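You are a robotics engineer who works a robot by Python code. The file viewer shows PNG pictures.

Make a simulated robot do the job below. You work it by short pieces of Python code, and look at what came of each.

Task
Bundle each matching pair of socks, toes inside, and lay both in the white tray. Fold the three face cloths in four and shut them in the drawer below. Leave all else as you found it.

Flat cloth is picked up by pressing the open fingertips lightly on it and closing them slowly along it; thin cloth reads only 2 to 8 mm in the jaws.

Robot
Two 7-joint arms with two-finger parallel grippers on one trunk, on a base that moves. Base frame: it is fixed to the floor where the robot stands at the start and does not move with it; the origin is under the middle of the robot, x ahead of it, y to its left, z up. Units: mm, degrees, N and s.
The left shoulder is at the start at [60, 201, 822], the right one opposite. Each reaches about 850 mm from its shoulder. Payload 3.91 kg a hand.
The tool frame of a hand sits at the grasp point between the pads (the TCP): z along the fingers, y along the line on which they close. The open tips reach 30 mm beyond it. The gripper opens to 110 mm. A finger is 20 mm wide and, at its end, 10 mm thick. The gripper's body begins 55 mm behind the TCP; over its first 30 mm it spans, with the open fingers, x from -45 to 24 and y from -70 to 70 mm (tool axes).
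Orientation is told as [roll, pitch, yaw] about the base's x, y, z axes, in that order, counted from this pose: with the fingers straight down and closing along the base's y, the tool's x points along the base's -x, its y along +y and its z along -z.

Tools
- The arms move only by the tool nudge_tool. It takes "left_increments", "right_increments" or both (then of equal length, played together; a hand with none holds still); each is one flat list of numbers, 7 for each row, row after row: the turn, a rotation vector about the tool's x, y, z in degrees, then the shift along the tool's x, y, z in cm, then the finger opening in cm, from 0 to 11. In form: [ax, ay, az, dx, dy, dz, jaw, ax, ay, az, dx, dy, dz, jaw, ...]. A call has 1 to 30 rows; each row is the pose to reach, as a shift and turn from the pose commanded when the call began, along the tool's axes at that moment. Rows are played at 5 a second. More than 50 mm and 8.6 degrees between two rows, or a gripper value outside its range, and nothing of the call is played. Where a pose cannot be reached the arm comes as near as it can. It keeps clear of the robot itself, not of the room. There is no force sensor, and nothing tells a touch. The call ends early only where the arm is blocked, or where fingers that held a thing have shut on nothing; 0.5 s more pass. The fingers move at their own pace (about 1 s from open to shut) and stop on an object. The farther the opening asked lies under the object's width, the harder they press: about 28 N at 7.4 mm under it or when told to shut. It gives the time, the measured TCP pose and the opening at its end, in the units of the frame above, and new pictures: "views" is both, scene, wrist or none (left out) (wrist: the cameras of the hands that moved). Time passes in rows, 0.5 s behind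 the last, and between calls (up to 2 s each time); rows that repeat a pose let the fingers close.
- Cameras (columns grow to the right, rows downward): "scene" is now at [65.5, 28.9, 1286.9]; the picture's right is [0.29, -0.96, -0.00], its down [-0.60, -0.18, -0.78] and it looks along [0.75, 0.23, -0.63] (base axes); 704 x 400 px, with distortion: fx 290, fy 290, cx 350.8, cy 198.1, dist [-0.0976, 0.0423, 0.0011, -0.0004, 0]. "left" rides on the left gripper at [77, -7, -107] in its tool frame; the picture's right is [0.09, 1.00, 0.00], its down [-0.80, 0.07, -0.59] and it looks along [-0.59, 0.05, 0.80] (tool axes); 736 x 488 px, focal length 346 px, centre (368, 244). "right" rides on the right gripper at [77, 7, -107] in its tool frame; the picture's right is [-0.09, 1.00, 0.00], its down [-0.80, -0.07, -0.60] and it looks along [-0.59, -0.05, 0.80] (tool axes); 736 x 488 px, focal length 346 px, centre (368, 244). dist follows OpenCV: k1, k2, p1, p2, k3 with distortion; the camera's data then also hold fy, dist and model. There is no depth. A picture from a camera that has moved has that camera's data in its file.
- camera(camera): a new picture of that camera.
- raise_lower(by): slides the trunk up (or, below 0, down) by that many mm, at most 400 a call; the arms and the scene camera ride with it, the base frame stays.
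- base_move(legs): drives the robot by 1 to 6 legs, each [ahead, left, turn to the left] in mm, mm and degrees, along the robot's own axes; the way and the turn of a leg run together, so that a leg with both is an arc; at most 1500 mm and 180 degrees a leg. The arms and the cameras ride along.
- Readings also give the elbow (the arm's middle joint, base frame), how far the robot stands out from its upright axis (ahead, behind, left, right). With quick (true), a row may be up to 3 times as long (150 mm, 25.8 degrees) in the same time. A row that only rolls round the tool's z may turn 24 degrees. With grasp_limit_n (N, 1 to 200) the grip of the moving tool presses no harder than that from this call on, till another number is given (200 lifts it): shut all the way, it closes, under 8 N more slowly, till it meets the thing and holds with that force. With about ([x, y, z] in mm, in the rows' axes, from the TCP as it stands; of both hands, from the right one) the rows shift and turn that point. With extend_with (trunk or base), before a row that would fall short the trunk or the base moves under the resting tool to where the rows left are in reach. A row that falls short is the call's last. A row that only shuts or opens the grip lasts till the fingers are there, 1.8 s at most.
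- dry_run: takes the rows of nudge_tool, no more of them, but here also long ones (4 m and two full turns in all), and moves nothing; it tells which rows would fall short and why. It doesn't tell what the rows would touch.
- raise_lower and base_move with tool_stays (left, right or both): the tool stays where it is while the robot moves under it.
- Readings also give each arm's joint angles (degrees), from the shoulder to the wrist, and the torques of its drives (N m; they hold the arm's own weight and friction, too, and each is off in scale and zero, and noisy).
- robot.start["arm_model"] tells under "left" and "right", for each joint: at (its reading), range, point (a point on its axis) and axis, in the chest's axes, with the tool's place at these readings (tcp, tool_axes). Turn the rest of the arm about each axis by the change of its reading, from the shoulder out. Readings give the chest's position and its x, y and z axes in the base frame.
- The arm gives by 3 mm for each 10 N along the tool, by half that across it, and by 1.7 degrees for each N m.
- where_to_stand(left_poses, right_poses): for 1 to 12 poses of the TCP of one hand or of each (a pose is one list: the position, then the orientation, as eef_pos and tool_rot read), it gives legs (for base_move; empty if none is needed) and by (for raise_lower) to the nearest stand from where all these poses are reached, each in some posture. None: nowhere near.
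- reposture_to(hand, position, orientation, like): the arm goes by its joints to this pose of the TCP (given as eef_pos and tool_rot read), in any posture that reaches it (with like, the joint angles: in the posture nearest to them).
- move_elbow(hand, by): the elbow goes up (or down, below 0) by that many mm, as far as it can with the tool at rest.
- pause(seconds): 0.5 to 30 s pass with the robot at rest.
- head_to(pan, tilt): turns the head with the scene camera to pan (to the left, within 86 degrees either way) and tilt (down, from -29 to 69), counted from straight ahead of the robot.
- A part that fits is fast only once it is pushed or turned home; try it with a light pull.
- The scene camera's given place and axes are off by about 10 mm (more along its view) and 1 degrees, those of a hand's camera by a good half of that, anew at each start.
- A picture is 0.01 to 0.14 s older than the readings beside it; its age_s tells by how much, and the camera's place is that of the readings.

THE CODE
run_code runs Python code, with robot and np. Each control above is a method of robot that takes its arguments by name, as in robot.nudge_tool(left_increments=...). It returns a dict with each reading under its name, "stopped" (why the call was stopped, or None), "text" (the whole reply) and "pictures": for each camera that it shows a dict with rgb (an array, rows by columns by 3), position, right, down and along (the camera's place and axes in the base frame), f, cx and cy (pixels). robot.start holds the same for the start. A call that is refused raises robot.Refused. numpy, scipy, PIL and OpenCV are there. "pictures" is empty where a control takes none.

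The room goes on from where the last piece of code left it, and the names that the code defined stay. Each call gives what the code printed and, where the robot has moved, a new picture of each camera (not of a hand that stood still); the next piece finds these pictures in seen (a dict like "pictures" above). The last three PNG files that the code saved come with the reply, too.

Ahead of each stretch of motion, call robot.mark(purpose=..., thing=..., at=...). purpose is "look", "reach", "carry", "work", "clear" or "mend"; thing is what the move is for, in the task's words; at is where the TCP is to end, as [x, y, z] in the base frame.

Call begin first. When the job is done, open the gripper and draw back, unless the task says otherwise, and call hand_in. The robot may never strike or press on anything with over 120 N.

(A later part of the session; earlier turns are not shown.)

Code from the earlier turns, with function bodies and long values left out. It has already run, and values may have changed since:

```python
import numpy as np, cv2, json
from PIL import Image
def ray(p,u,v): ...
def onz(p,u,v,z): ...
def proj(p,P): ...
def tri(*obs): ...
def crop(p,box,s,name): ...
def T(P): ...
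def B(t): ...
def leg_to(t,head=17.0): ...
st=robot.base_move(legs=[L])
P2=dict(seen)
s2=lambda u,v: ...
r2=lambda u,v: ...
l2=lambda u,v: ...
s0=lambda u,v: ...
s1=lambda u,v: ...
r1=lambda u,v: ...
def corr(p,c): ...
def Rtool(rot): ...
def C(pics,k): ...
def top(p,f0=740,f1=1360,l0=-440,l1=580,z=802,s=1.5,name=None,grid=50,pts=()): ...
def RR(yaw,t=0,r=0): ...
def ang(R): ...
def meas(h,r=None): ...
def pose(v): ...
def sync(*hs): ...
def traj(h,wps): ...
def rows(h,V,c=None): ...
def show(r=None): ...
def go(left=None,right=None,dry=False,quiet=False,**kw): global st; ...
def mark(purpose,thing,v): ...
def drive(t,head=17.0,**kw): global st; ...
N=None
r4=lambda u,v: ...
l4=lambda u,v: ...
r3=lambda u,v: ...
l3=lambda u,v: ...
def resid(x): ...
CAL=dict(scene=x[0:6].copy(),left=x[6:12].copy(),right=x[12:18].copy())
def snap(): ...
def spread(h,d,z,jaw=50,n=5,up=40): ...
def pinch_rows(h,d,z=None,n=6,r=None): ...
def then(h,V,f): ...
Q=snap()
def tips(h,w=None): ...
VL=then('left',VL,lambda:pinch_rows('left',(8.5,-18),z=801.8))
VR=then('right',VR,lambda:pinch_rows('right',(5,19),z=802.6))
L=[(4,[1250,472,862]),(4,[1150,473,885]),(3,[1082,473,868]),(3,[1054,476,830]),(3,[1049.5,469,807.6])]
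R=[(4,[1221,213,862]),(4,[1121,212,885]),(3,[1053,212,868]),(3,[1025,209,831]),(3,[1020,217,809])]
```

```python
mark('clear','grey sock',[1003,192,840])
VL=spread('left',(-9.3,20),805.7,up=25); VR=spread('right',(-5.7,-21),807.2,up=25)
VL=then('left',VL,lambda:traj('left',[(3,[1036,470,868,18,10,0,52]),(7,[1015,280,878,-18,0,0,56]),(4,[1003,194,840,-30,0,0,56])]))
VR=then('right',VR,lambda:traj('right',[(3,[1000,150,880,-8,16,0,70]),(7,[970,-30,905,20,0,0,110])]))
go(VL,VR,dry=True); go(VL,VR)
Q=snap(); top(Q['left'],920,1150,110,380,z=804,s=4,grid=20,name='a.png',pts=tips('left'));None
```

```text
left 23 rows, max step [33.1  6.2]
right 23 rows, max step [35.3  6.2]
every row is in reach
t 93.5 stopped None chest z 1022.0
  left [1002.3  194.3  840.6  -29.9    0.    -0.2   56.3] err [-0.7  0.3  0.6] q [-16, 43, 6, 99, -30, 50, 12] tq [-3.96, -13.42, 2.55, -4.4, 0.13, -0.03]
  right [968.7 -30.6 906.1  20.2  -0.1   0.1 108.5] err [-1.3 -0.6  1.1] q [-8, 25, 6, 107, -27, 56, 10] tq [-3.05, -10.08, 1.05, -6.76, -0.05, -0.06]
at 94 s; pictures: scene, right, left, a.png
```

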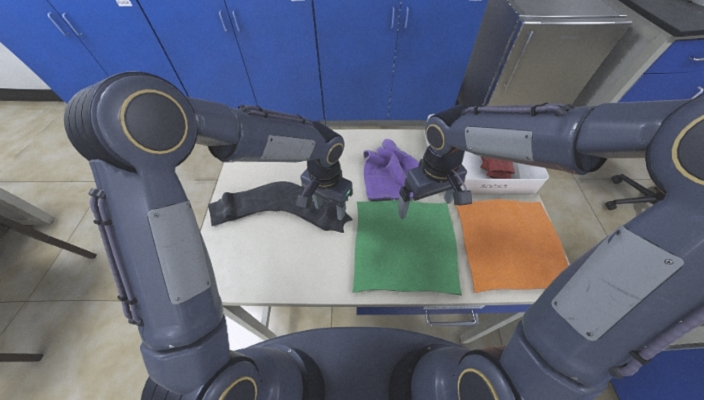

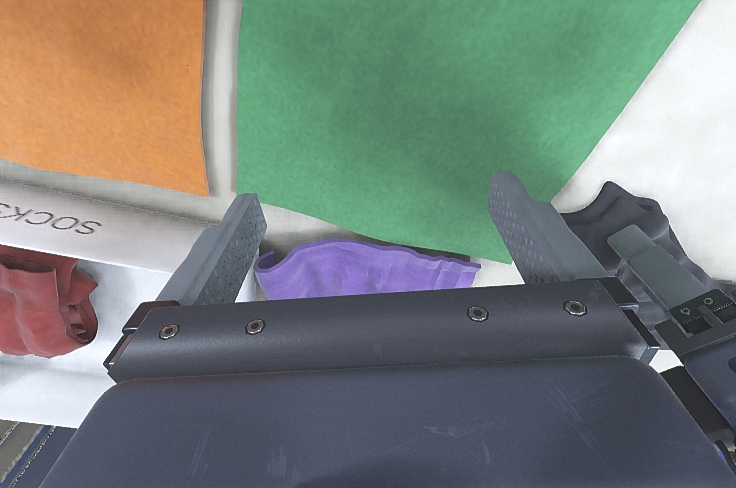

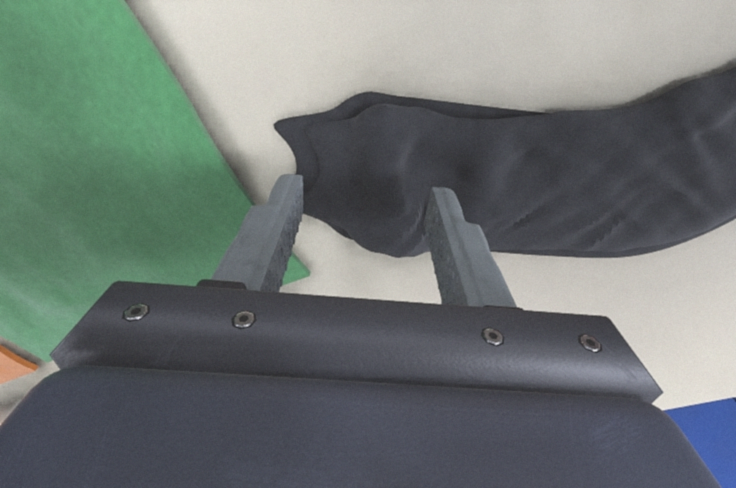

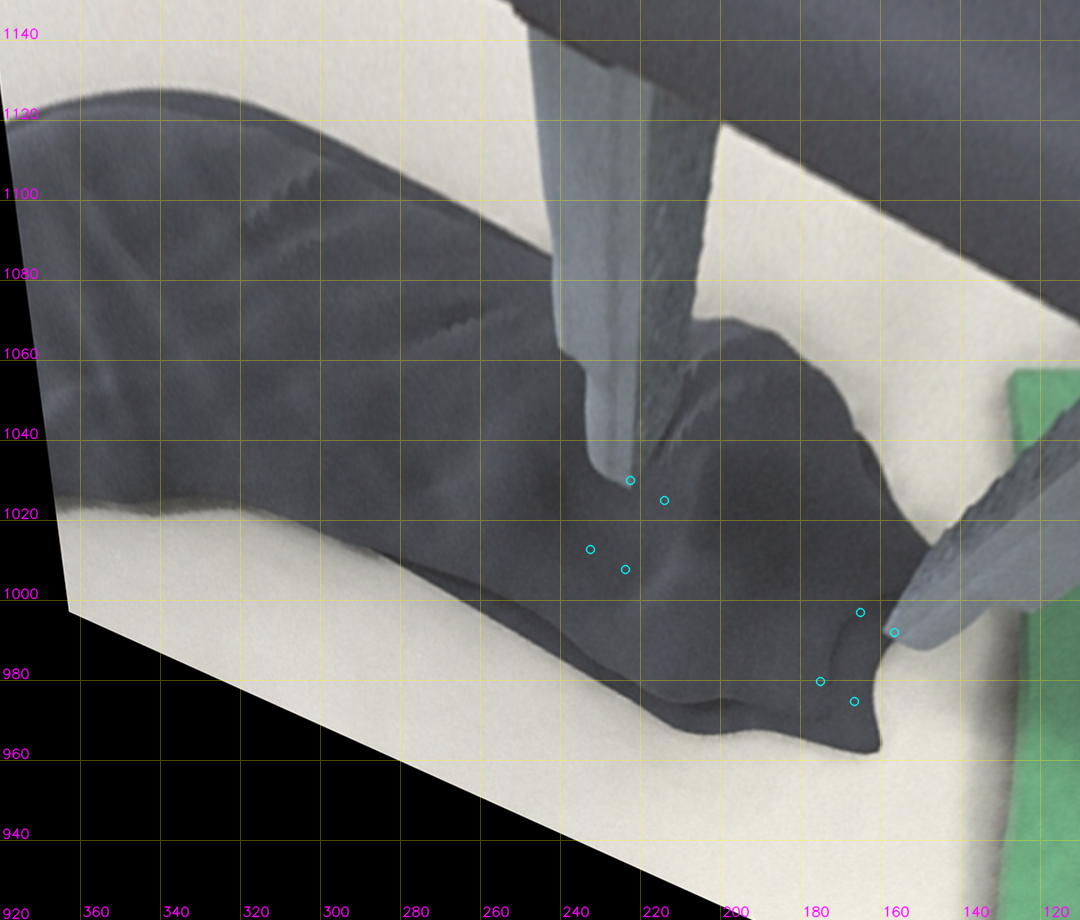

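```python
mark('reach','toes of the grey socks',[1015,215,802])
V=traj('left',[(5,[1003,194,799.5,-30,0,1.7,56]),(1,[])])
V=then('left',V,lambda:pinch_rows('left',(12,21),z=800.5,r=0))
go(V)
if st['left_opening']>6:
    mark('work','toes of the grey socks',[1069,382,815])
    go([(3,[1026,241,852,-24,0,-4]),(3,[1044,299,880,-15,0,-9]),(3,[1061,358,856,-5,0,-14]),(3,[1069,382,814,2,0,-18])])
Q=snap(); crop(Q['scene'],(190,150,390,270),6,'a.png')
```

```text
t 96.6 stopped None chest z 1022.0
  left [1014.1  213.2  803.8  -30.1   -0.     0.     7.5] err [-0.9 -1.8  3.3] q [-13, 47, 4, 98, -32, 45, 10] tq [-2.39, -12.07, 0.46, -2.66, -0.19, -0.12]
  right [968.4 -30.7 905.9  20.2  -0.1   0.1 108.5] err [-1.6 -0.7  0.9] q [-8, 25, 6, 107, -27, 56, 10] tq [-2.84, -10.5, 1.18, -7.12, 0.02, -0.06]
t 100.1 stopped None chest z 1021.7
  left [1068.3  381.8  815.4    1.9    0.2  -18.     7.4] err [-0.7 -0.2  1.4] q [19, 42, 8, 86, -9, 51, -5] tq [-4.97, -15.41, 2.3, -4.67, 0.32, -0.01]
  right [968.5 -29.9 906.   20.2  -0.1   0.1 108.5] err [-1.5  0.1  1. ] q [-8, 25, 6, 107, -27, 56, 10] tq [-2.58, -10.36, 1.13, -6.81, 0.03, -0.05]
at 100 s; pictures: scene, left, a.png
```

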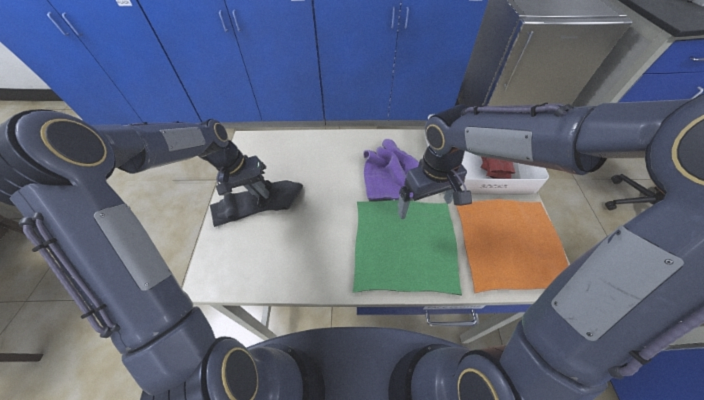

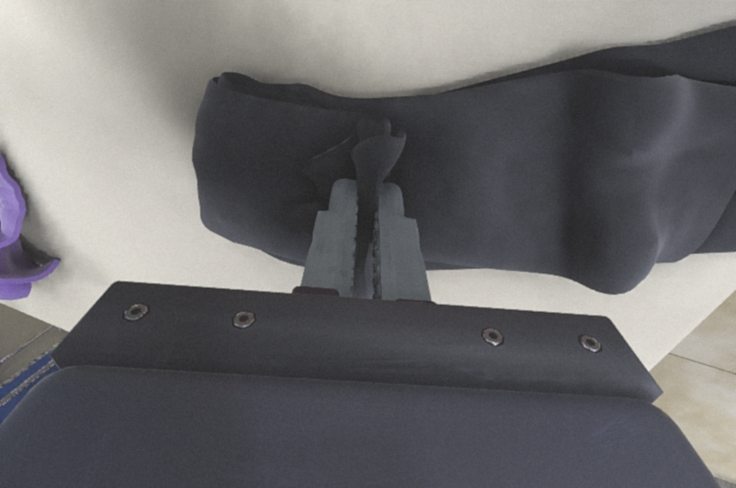

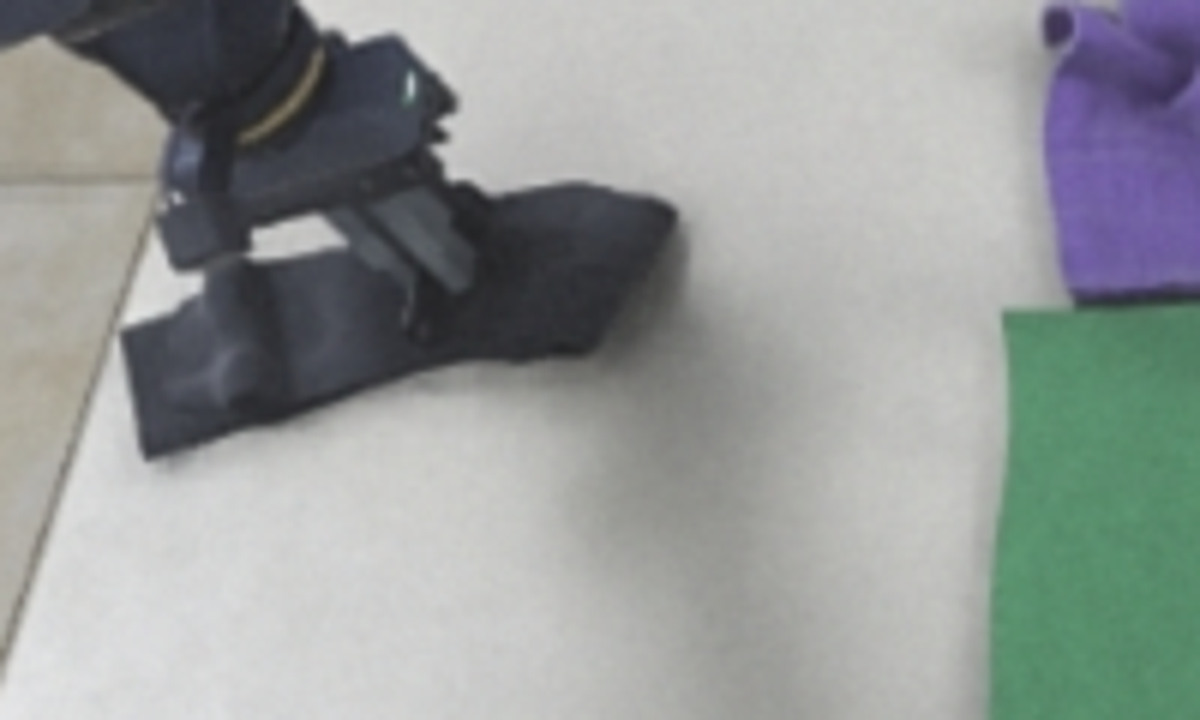

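```python
mark('reach','cuffs of the grey socks',[1026,494,838])
go([(3,[1069,384,817,2,0,-18,32]),(3,[1067,392,866,6,0,-12,36]),(4,[1040,470,868,20,0,-3,46]),(3,[1026,494,838,25,0,0,46])])
Q=snap(); im=top(Q['left'],950,1160,300,570,z=803,s=4,grid=20,pts=tips('left')); Image.fromarray((255*(im/255.)**.6).astype(np.uint8)).save('a.png')
im=top(Q['scene'],950,1160,240,570,z=812,s=3,grid=20); Image.fromarray((255*(im/255.)**.6).astype(np.uint8)).save('b.png')
```

```text
t 103.3 stopped None chest z 1021.7
  left [1024.4  493.8  838.6   25.2    0.1    0.1   44.7] err [-1.6 -0.2  0.6] q [12, 33, -8, 92, -19, 50, 18] tq [-4.21, -14.69, 0.97, -4.43, 0.01, -0.03]
  right [968.5 -29.8 906.   20.2  -0.1   0.1 108.5] err [-1.5  0.2  1. ] q [-8, 25, 6, 107, -27, 56, 10] tq [-2.76, -10.83, 1.06, -6.44, 0.09, -0.03]
at 103 s; pictures: scene, left, a.png, b.png
```

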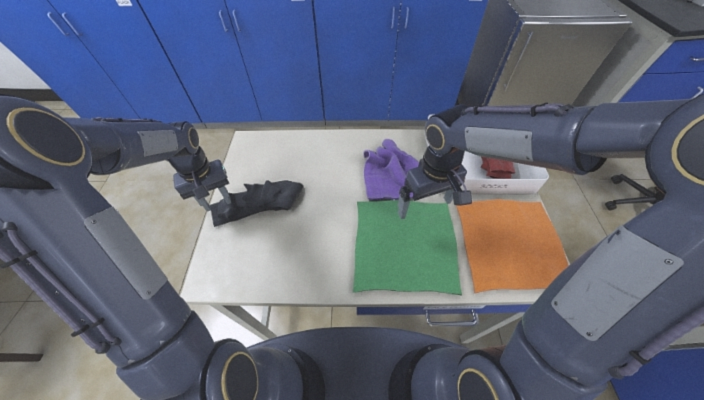

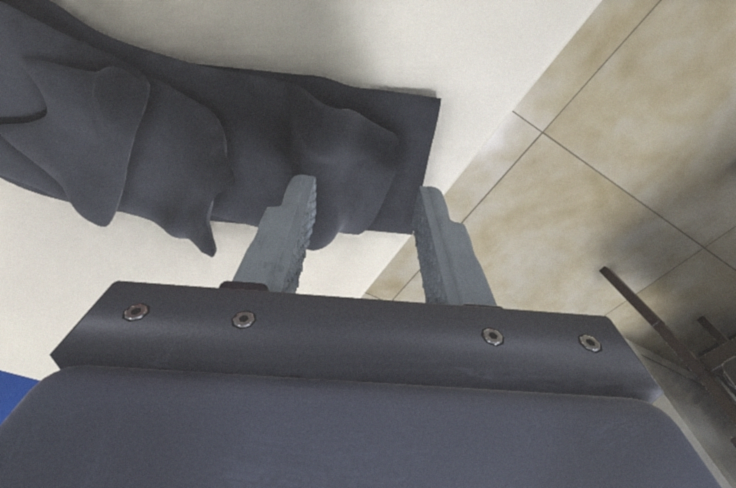

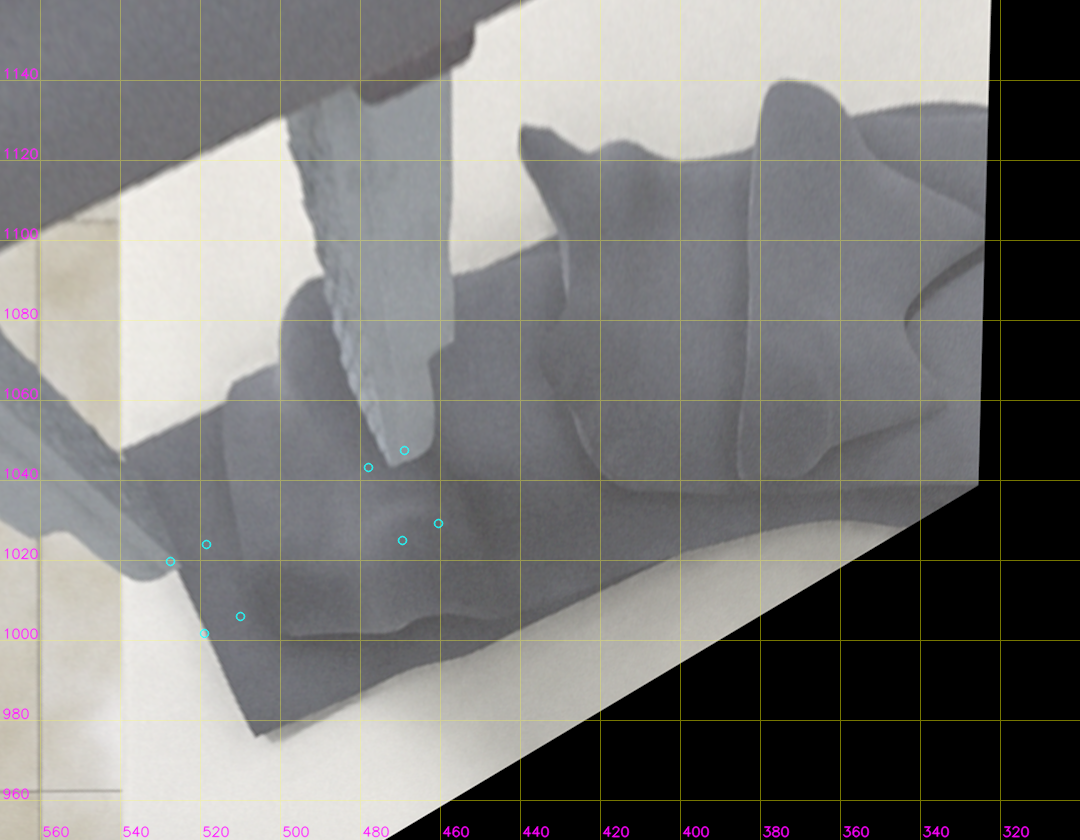

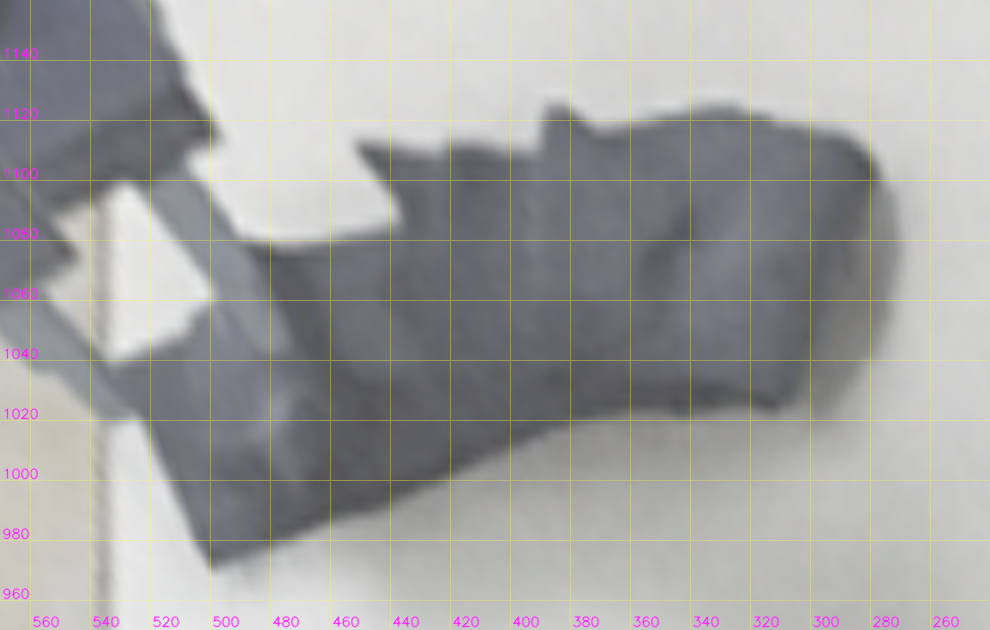

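```python
mark('reach','cuffs of the grey socks',[1040,472,802])
V=traj('left',[(5,[1032,490,799.3,25,0,-2,50]),(1,[])])
V=then('left',V,lambda:pinch_rows('left',(8,-18),z=800.3,r=0,n=5))
go(V)
if st['left_opening']>6:
    mark('work','cuffs of the grey socks',[1076,338,834])
    go([(3,[1046,452,846,20,0,8]),(3,[1059,406,872,12,0,18]),(3,[1071,360,860,4,0,29]),(3,[1077,337,833,0,0,36])])
Q=snap(); crop(Q['scene'],(190,150,390,270),6,'a.png'); im=Q['left']['rgb'][40:300,200:560]; Image.fromarray((255*(im/255.)**.6).astype(np.uint8)).resize((1080,780),Image.BICUBIC).save('b.png')
```

```text
t 105.9 stopped None chest z 1021.7
  left [1039.5  473.   804.6   25.1    0.3   -0.1    8.2] err [-0.5  1.   4.3] q [11, 39, -8, 91, -20, 46, 21] tq [-4.11, -11.48, 1.4, -3.62, 0.31, -0.25]
  right [968.4 -30.  906.   20.2  -0.1   0.1 108.5] err [-1.6 -0.   1. ] q [-8, 25, 6, 107, -27, 56, 10] tq [-2.92, -10.73, 1.35, -6.67, 0.04, -0.08]
t 108.8 stopped None chest z 1021.7
  left [1076.2  336.2  834.3   -0.1   -0.1   36.2    7.3] err [-0.8 -0.8  1.3] q [-24, 57, -15, 82, -46, 68, 42] tq [-5.47, -15.38, -0.1, -4.59, -0.38, 0.39]
  right [968.5 -30.5 906.   20.2  -0.1   0.1 108.5] err [-1.5 -0.5  1. ] q [-8, 25, 6, 107, -27, 56, 10] tq [-2.74, -10.5, 1.28, -6.72, 0.0, -0.06]
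at 109 s; pictures: scene, left, a.png, b.png
```

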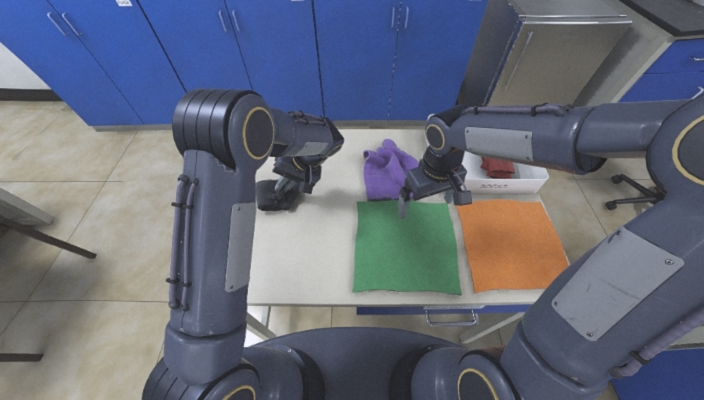

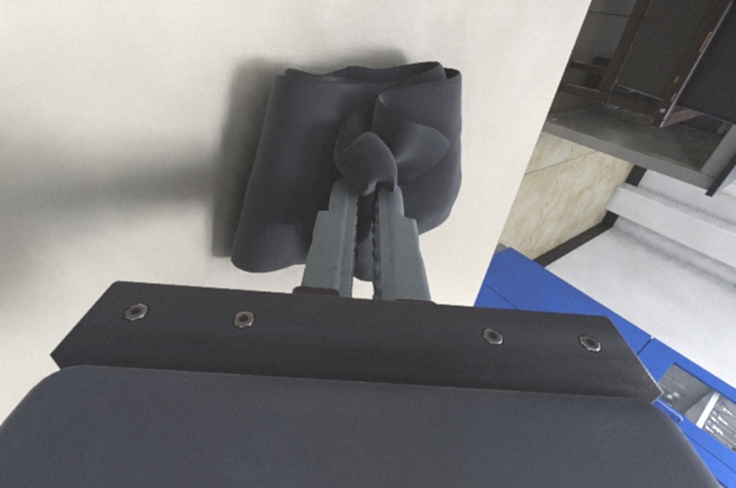

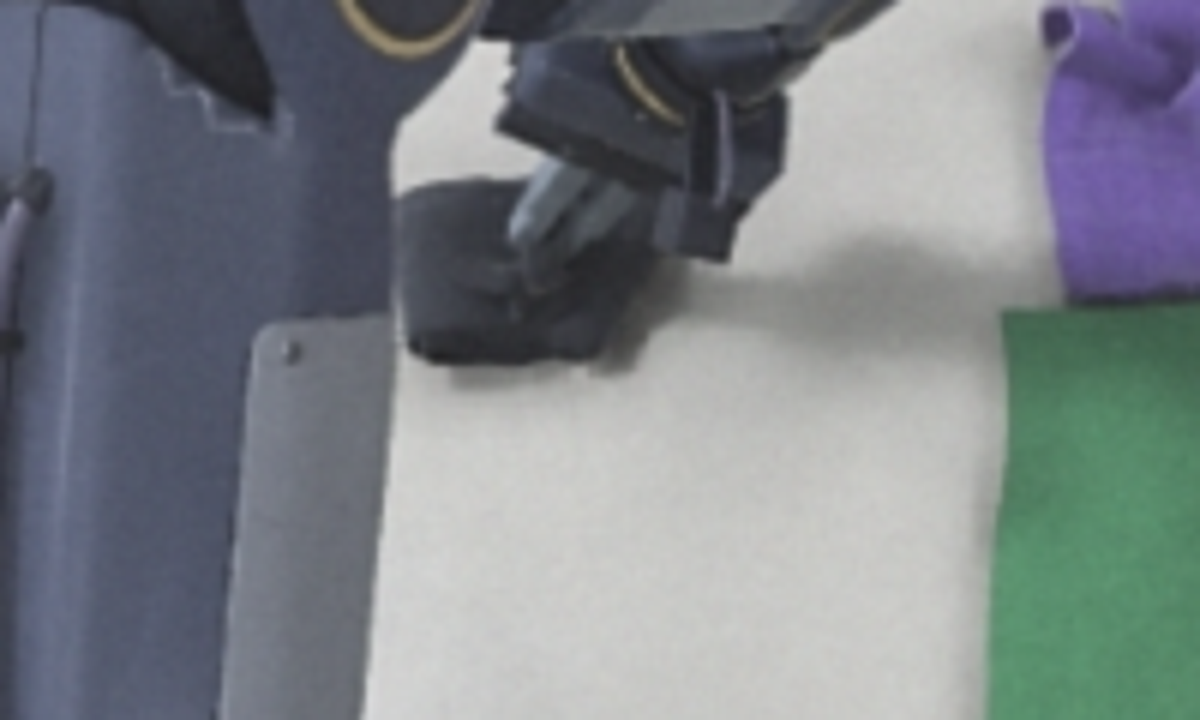

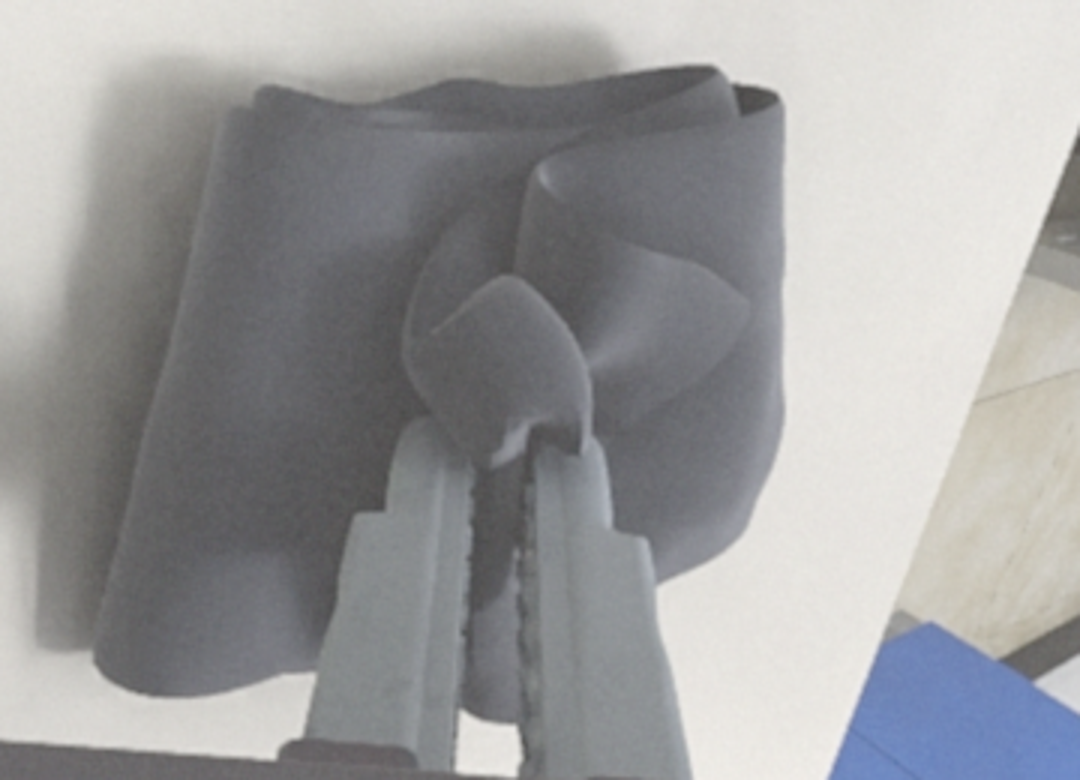

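```python
mark('clear','grey socks',[930,480,930])
go([(3,[1077,333,835,0,0,32,30]),(3,[1077,314,832,0,0,14,30]),(3,[1077,287,831,0,0,2,30]),(3,[1070,283,874,0,0,0,40]),(4,[1040,370,915,0,0,0,50])])
Q=snap(); im=top(Q['left'],980,1180,240,460,z=825,s=4,grid=20); Image.fromarray((255*(im/255.)**.6).astype(np.uint8)).save('a.png')
```

```text
t 112.5 stopped None chest z 1021.6
  left [1038.8  369.3  915.8   -0.1   -0.1    0.1   50.4] err [-1.2 -0.7  0.8] q [0, 29, 1, 91, -23, 62, 13] tq [-4.12, -13.44, 1.87, -5.0, 0.01, -0.15]
  right [968.6 -30.1 905.9  20.2  -0.1   0.1 108.5] err [-1.4 -0.1  0.9] q [-8, 25, 6, 107, -27, 56, 10] tq [-2.84, -10.7, 0.86, -6.54, -0.03, -0.07]
at 113 s; pictures: scene, left, a.png
```

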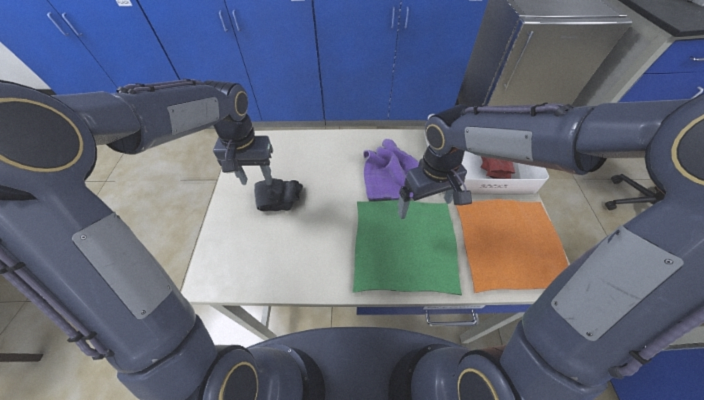

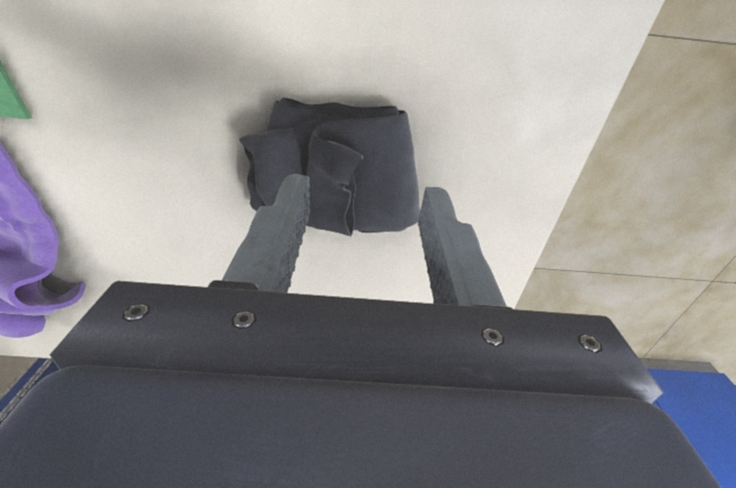

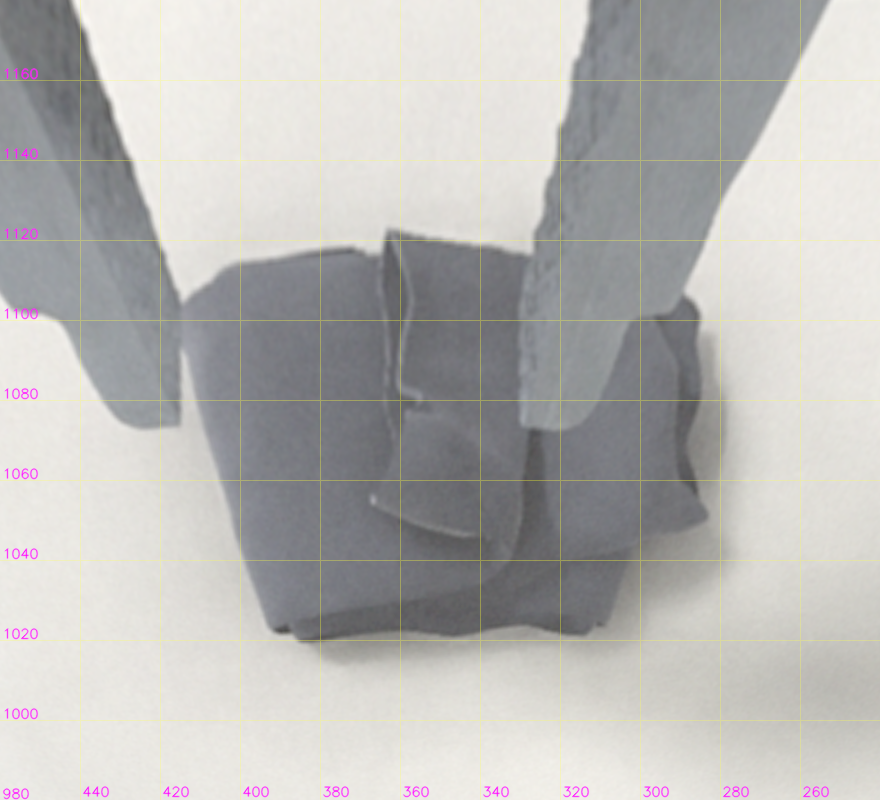

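```python
def avg(k,n=6):
    ps=[robot.camera(camera=k)['pictures'][k] for _ in range(n)]; p=corr(ps[0],CAL[k]); p['rgb']=np.mean([q['rgb'] for q in ps],0).astype(np.uint8); return p
Sa=avg('scene')
def gam(im,g=.55): return (255*(im/255.)**g).astype(np.uint8)
Image.fromarray(gam(Sa['rgb'][170:220,245:315])).resize((1120,800),Image.BICUBIC).save('a.png')
Image.fromarray(gam(Q['left']['rgb'][85:245,225:435])).resize((1050,800),Image.BICUBIC).save('b.png')
for uv in [(363,156),(351,235),(355,192),(402,112),(240,137)]:
    print(uv,[(z,((proj(Sa,onz(Q['left'],*uv,z))[0]+.5-[245,170])*16).round().tolist()) for z in (815,825,835,845)])
```

```text
(363, 156) [(815, [381.0, 457.0]), (825, [364.0, 443.0]), (835, [346.0, 428.0]), (845, [327.0, 412.0])]
(351, 235) [(815, [471.0, 139.0]), (825, [452.0, 134.0]), (835, [432.0, 129.0]), (845, [412.0, 123.0])]
(355, 192) [(815, [431.0, 319.0]), (825, [412.0, 309.0]), (835, [393.0, 298.0]), (845, [373.0, 287.0])]
(402, 112) [(815, [211.0, 619.0]), (825, [198.0, 600.0]), (835, [185.0, 580.0]), (845, [171.0, 559.0])]
(240, 137) [(815, [880.0, 483.0]), (825, [848.0, 468.0]), (835, [814.0, 452.0]), (845, [780.0, 435.0])]
at 113 s; pictures: a.png, b.png
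```

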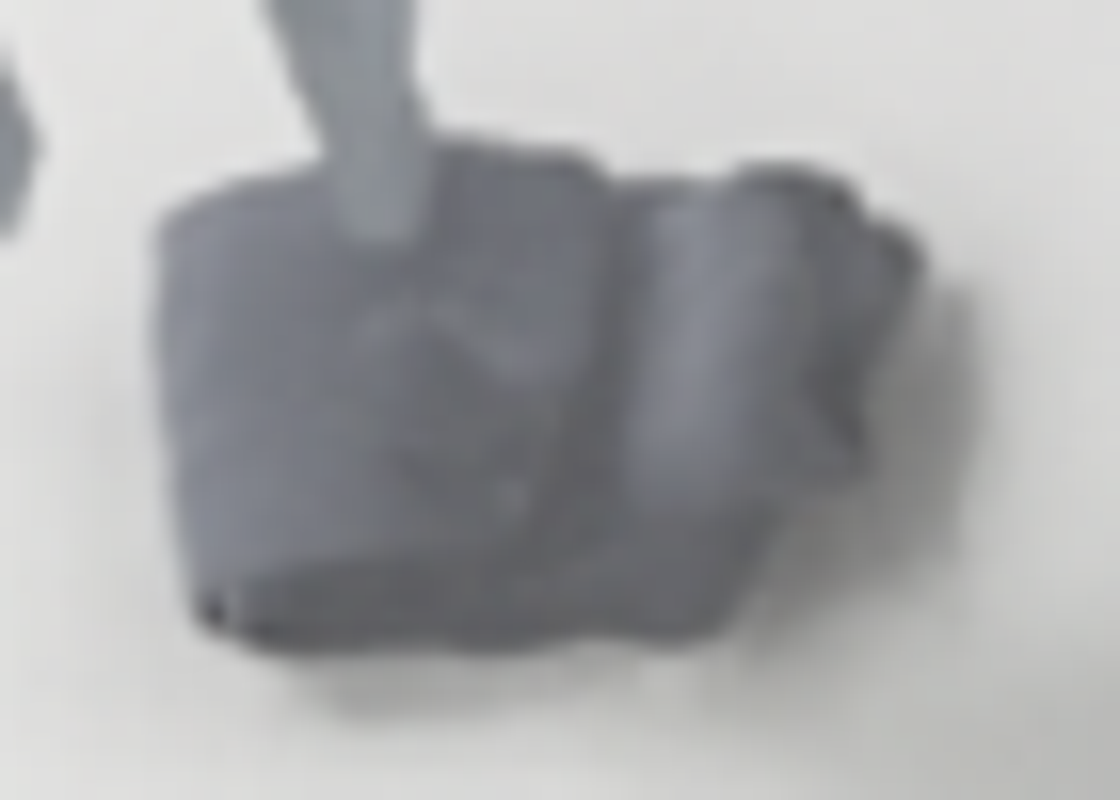

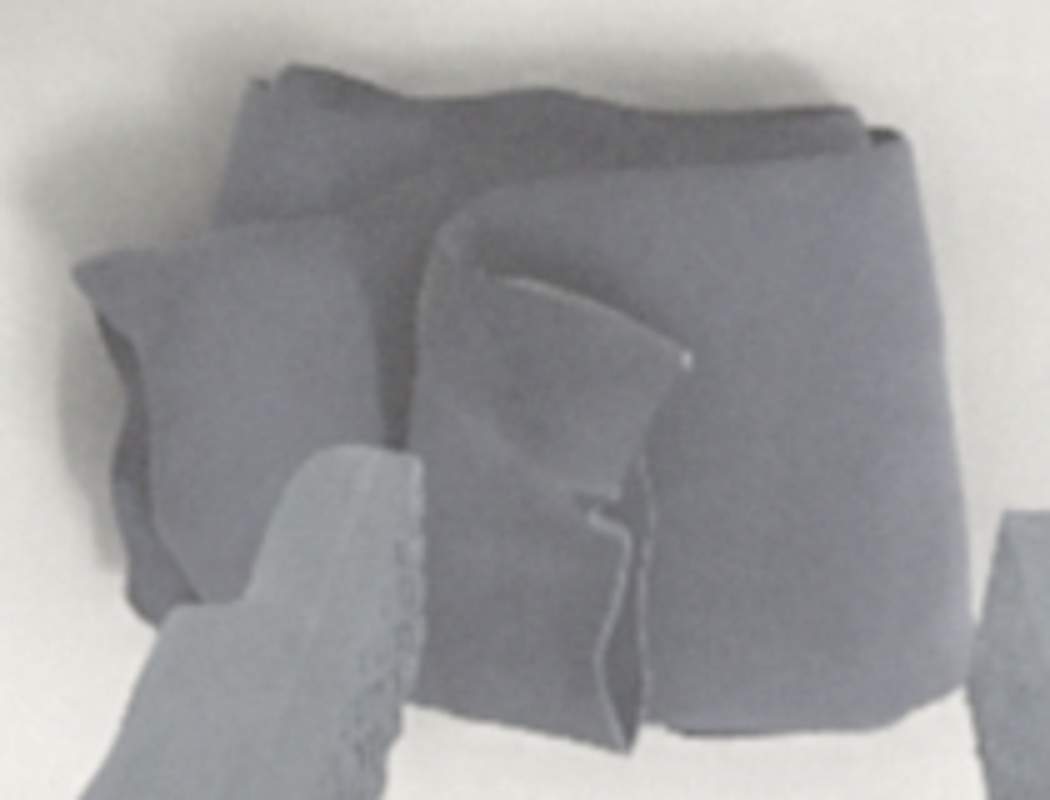

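```python
mark('work','cuffs of the grey socks',[1078,274,838])
go([(5,[1080,356,845,0,0,-20,50]),(2,[1080,346,836,0,0,-20,50]),(5,[1080,276,835,0,0,-20,50]),(3,[1072,270,880,0,0,-12,50]),(4,[1040,370,915,0,0,0,50])])
Q=snap(); im=top(Q['left'],980,1180,220,440,z=825,s=4,grid=20); Image.fromarray(gam(im)).save('a.png')
```

```text
t 116.7 stopped None chest z 1021.6
  left [1038.8  370.   915.5    0.1    0.3   -0.2   50.4] err [-1.2  0.   0.5] q [-3, 29, -2, 92, -21, 61, 11] tq [-4.08, -12.59, 1.86, -5.6, 0.1, 0.04]
  right [968.6 -30.1 906.   20.2  -0.1   0.1 108.5] err [-1.4 -0.1  1. ] q [-8, 25, 6, 107, -27, 56, 10] tq [-2.88, -10.4, 0.87, -6.72, 0.04, -0.05]
at 117 s; pictures: scene, a.png
```

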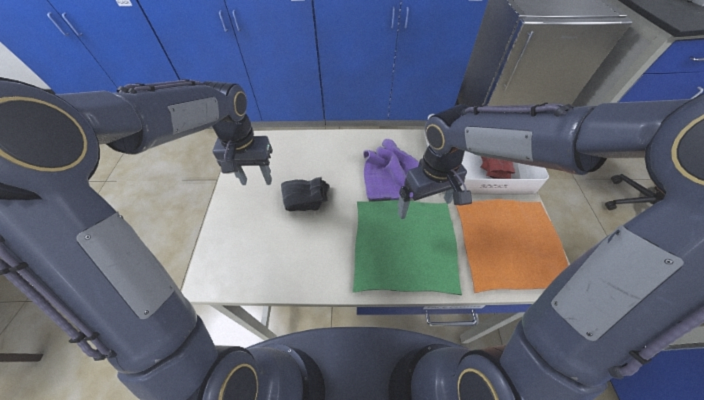

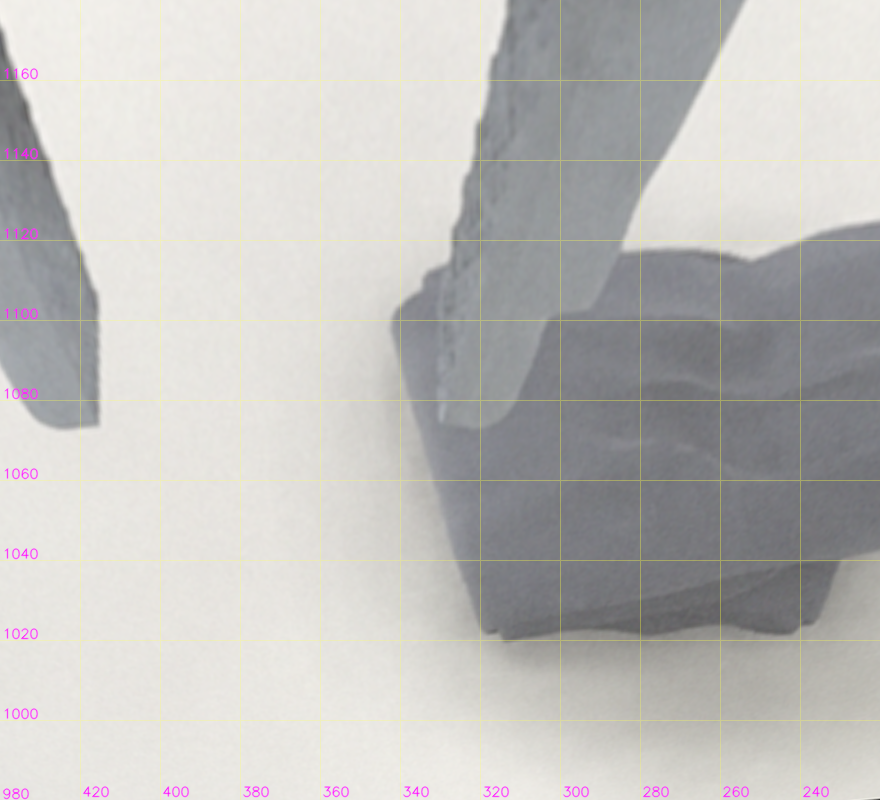

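```python
mark('reach','grey bundle',[1075,282,850])
L=[(8,[950,500,925,0,0,0,46])]
R=[(8,[1040,170,905,66,0,0,110]),(6,[1075,282,852,90,0,0,110])]
go(L,R)
Q=snap(); im=top(Q['right'],980,1180,180,400,z=806,s=4,grid=20,pts=tips('right')); Image.fromarray(gam(im,.7)).save('a.png')
```

```text
t 120.7 stopped None chest z 1021.9
  left [948.9 500.4 925.7   0.1   0.2   0.2  47.5] err [-1.1  0.4  0.7] q [12, 14, -7, 103, -21, 58, -8] tq [-2.34, -10.42, 1.6, -5.1, 0.09, -0.05]
  right [1073.4  281.2  852.7   89.8    0.1    0.   108.5] err [-1.6 -0.8  0.7] q [-28, 73, 22, 50, -38, 76, -37] tq [-4.32, -20.21, 1.61, -6.28, -0.02, -0.15]
at 121 s; pictures: scene, right, left, a.png
```

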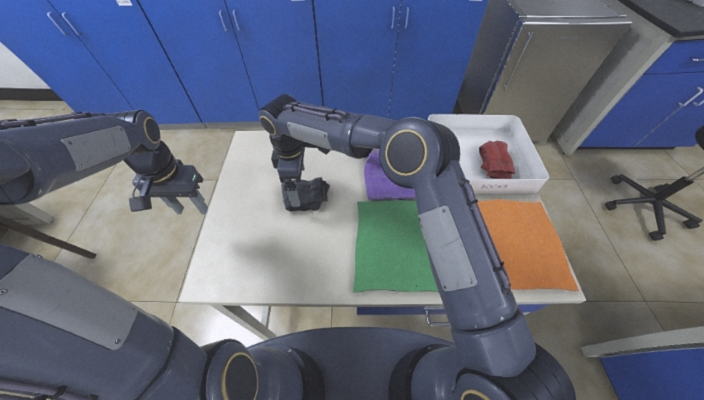

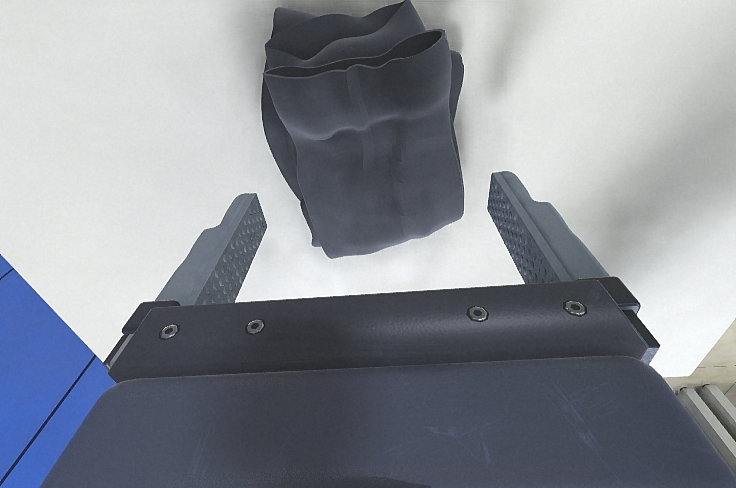

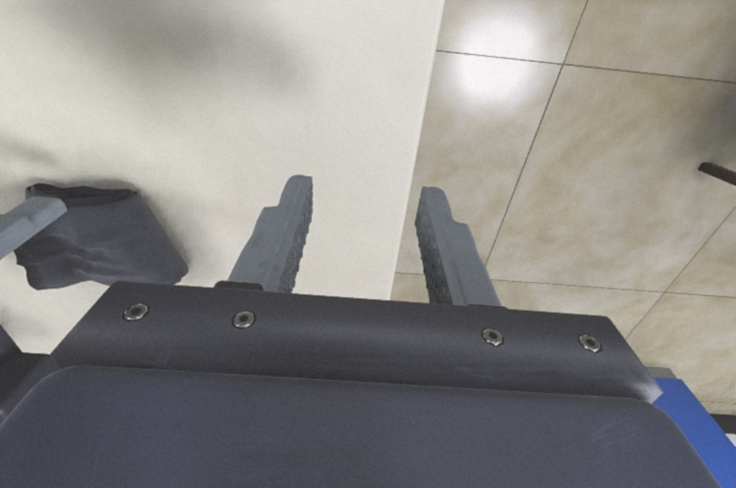

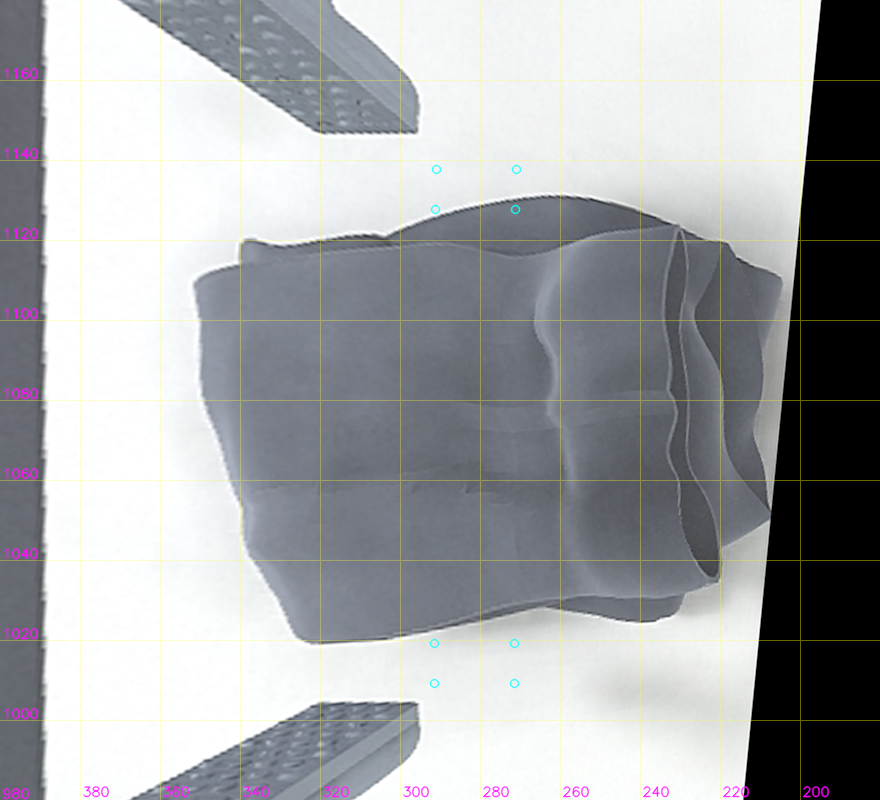

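```python
mark('reach','grey bundle',[1079,282,801])
go(right=[(5,[1080.5,282,800]),(1,[]),(1,[N,N,N,N,N,N,55]),(1,[N,N,N,N,N,N,0])],grasp_limit_n=15)
if st['right_opening']>14:
    mark('carry','grey bundle',[1207,-180,845])
    go(right=[(4,[1084,266,890,86,0,0]),(8,[1135,30,950,42,5,0]),(6,[1192,-160,935,5,8,0]),(5,[1207,-179,845,0,5,0])])
```

```text
t 126.6 stopped None chest z 1021.9
  left [948.8 500.4 925.7   0.1   0.2   0.2  47.5] err [-1.2  0.4  0.7] q [12, 14, -7, 103, -21, 58, -8] tq [-2.62, -10.38, 1.78, -5.1, 0.08, -0.01]
  right [1079.1  281.2  801.9   89.9   -0.     0.1   23.7] err [-1.4 -0.8  1.9] q [-27, 78, 20, 49, -39, 71, -38] tq [-4.01, -19.22, 1.47, -5.76, 0.01, -0.07]
t 131.7 stopped None chest z 1022.5
  left [948.8 499.5 926.1   0.1   0.2   0.3  47.5] err [-1.2 -0.5  1.1] q [12, 14, -7, 103, -20, 58, -8] tq [-2.73, -10.27, 1.3, -5.31, 0.09, -0.01]
  right [1205.4 -180.1  846.4   -0.1    5.2    0.    18.3] err [-1.6 -1.1  1.4] q [10, 58, 5, 49, -26, 67, 0] tq [-5.36, -19.26, 0.38, -7.54, 0.05, -0.16]
at 132 s; pictures: scene, right
```

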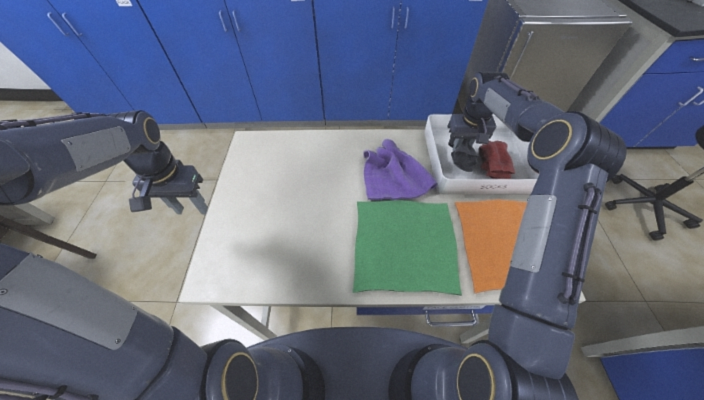

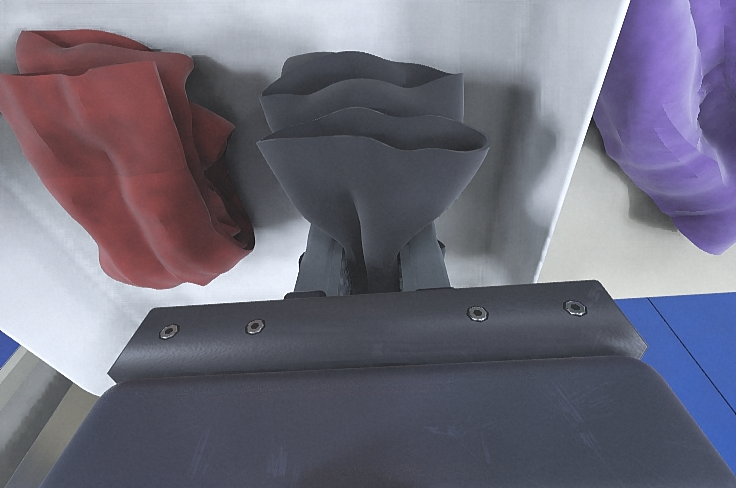

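```python
mark('carry','grey bundle',[1207,-180,808])
go(right=[(4,[1208,-179,807.5,0,3,0])],quiet=True)
mark('clear','grey bundle',[1170,-180,930])
go(right=[(5,[1208,-179,809,0,3,0,92]),(1,[]),(4,[1204,-179,895,0,4,0,92]),(3,[1160,-180,935,0,3,0,92])],grasp_limit_n=200)
Sa=avg('scene'); crop(Sa,(420,105,560,205),8,'a.png')
```

```text
t 137.6 stopped None chest z 1022.5
  left [949.  499.5 926.    0.1   0.1   0.3  47.5] err [-1.  -0.5  1. ] q [12, 14, -7, 103, -20, 58, -8] tq [-2.6, -10.62, 1.51, -4.97, 0.05, -0.09]
  right [1158.6 -181.3  936.1    0.1    3.2   -0.3   91.7] err [-1.4 -1.3  1.1] q [7, 45, 4, 57, -24, 74, 1] tq [-4.43, -16.93, 1.19, -8.38, 0.05, -0.03]
at 138 s; pictures: scene, right, a.png
```

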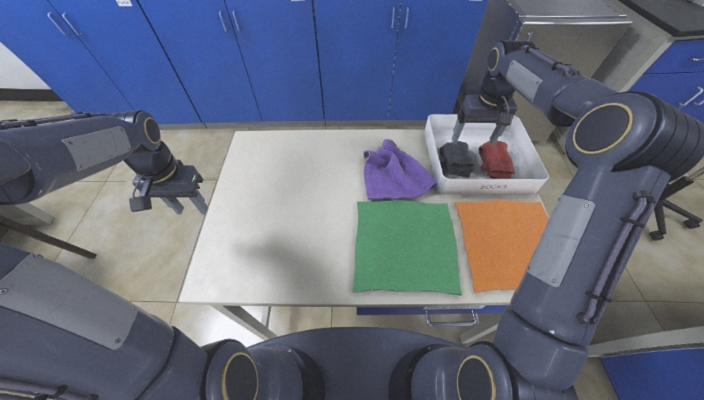

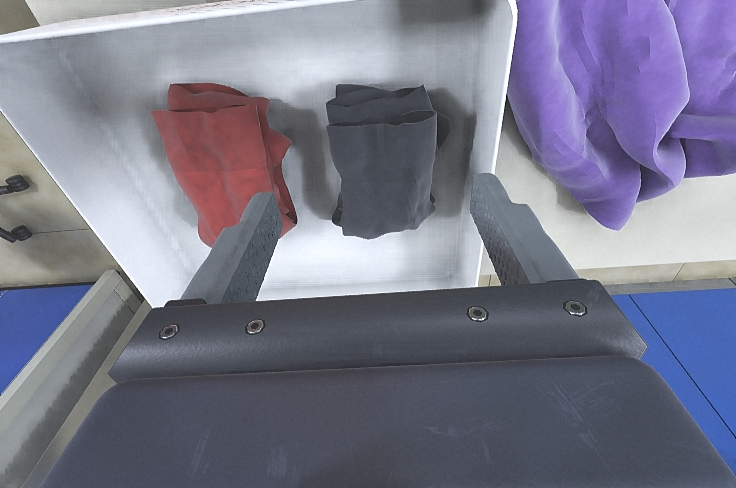

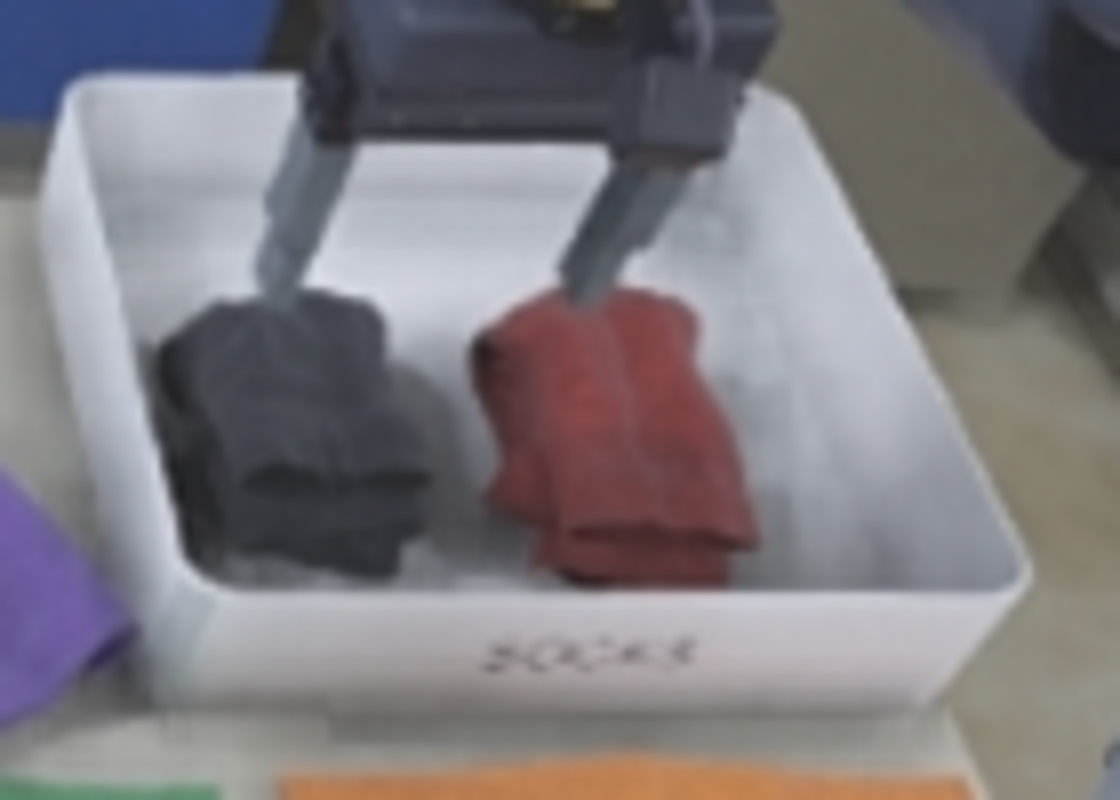

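```python
top(Sa,780,1340,-160,170,z=804,s=2,grid=20,name='a.png')
top(C(P2,'right'),780,1340,-160,170,z=804,s=2,grid=20,name='b.png')
L=[(14,[937,86,835,-92,0,0,50])]
R=[(6,[1060,-130,925,35,0,0,70]),(10,[931,-72,835,88,0,0,50])]
L=[(8,[945,270,915,-48,0,0,50]),(8,[937,86,835,-92,0,0,50])]
go(L,R,dry=True);None
```

```text
left 16 rows, max step [38.1  8. ]
right 16 rows, max step [24.4  7.7]
every row is in reach
at 138 s; pictures: scene, a.png, b.png
```

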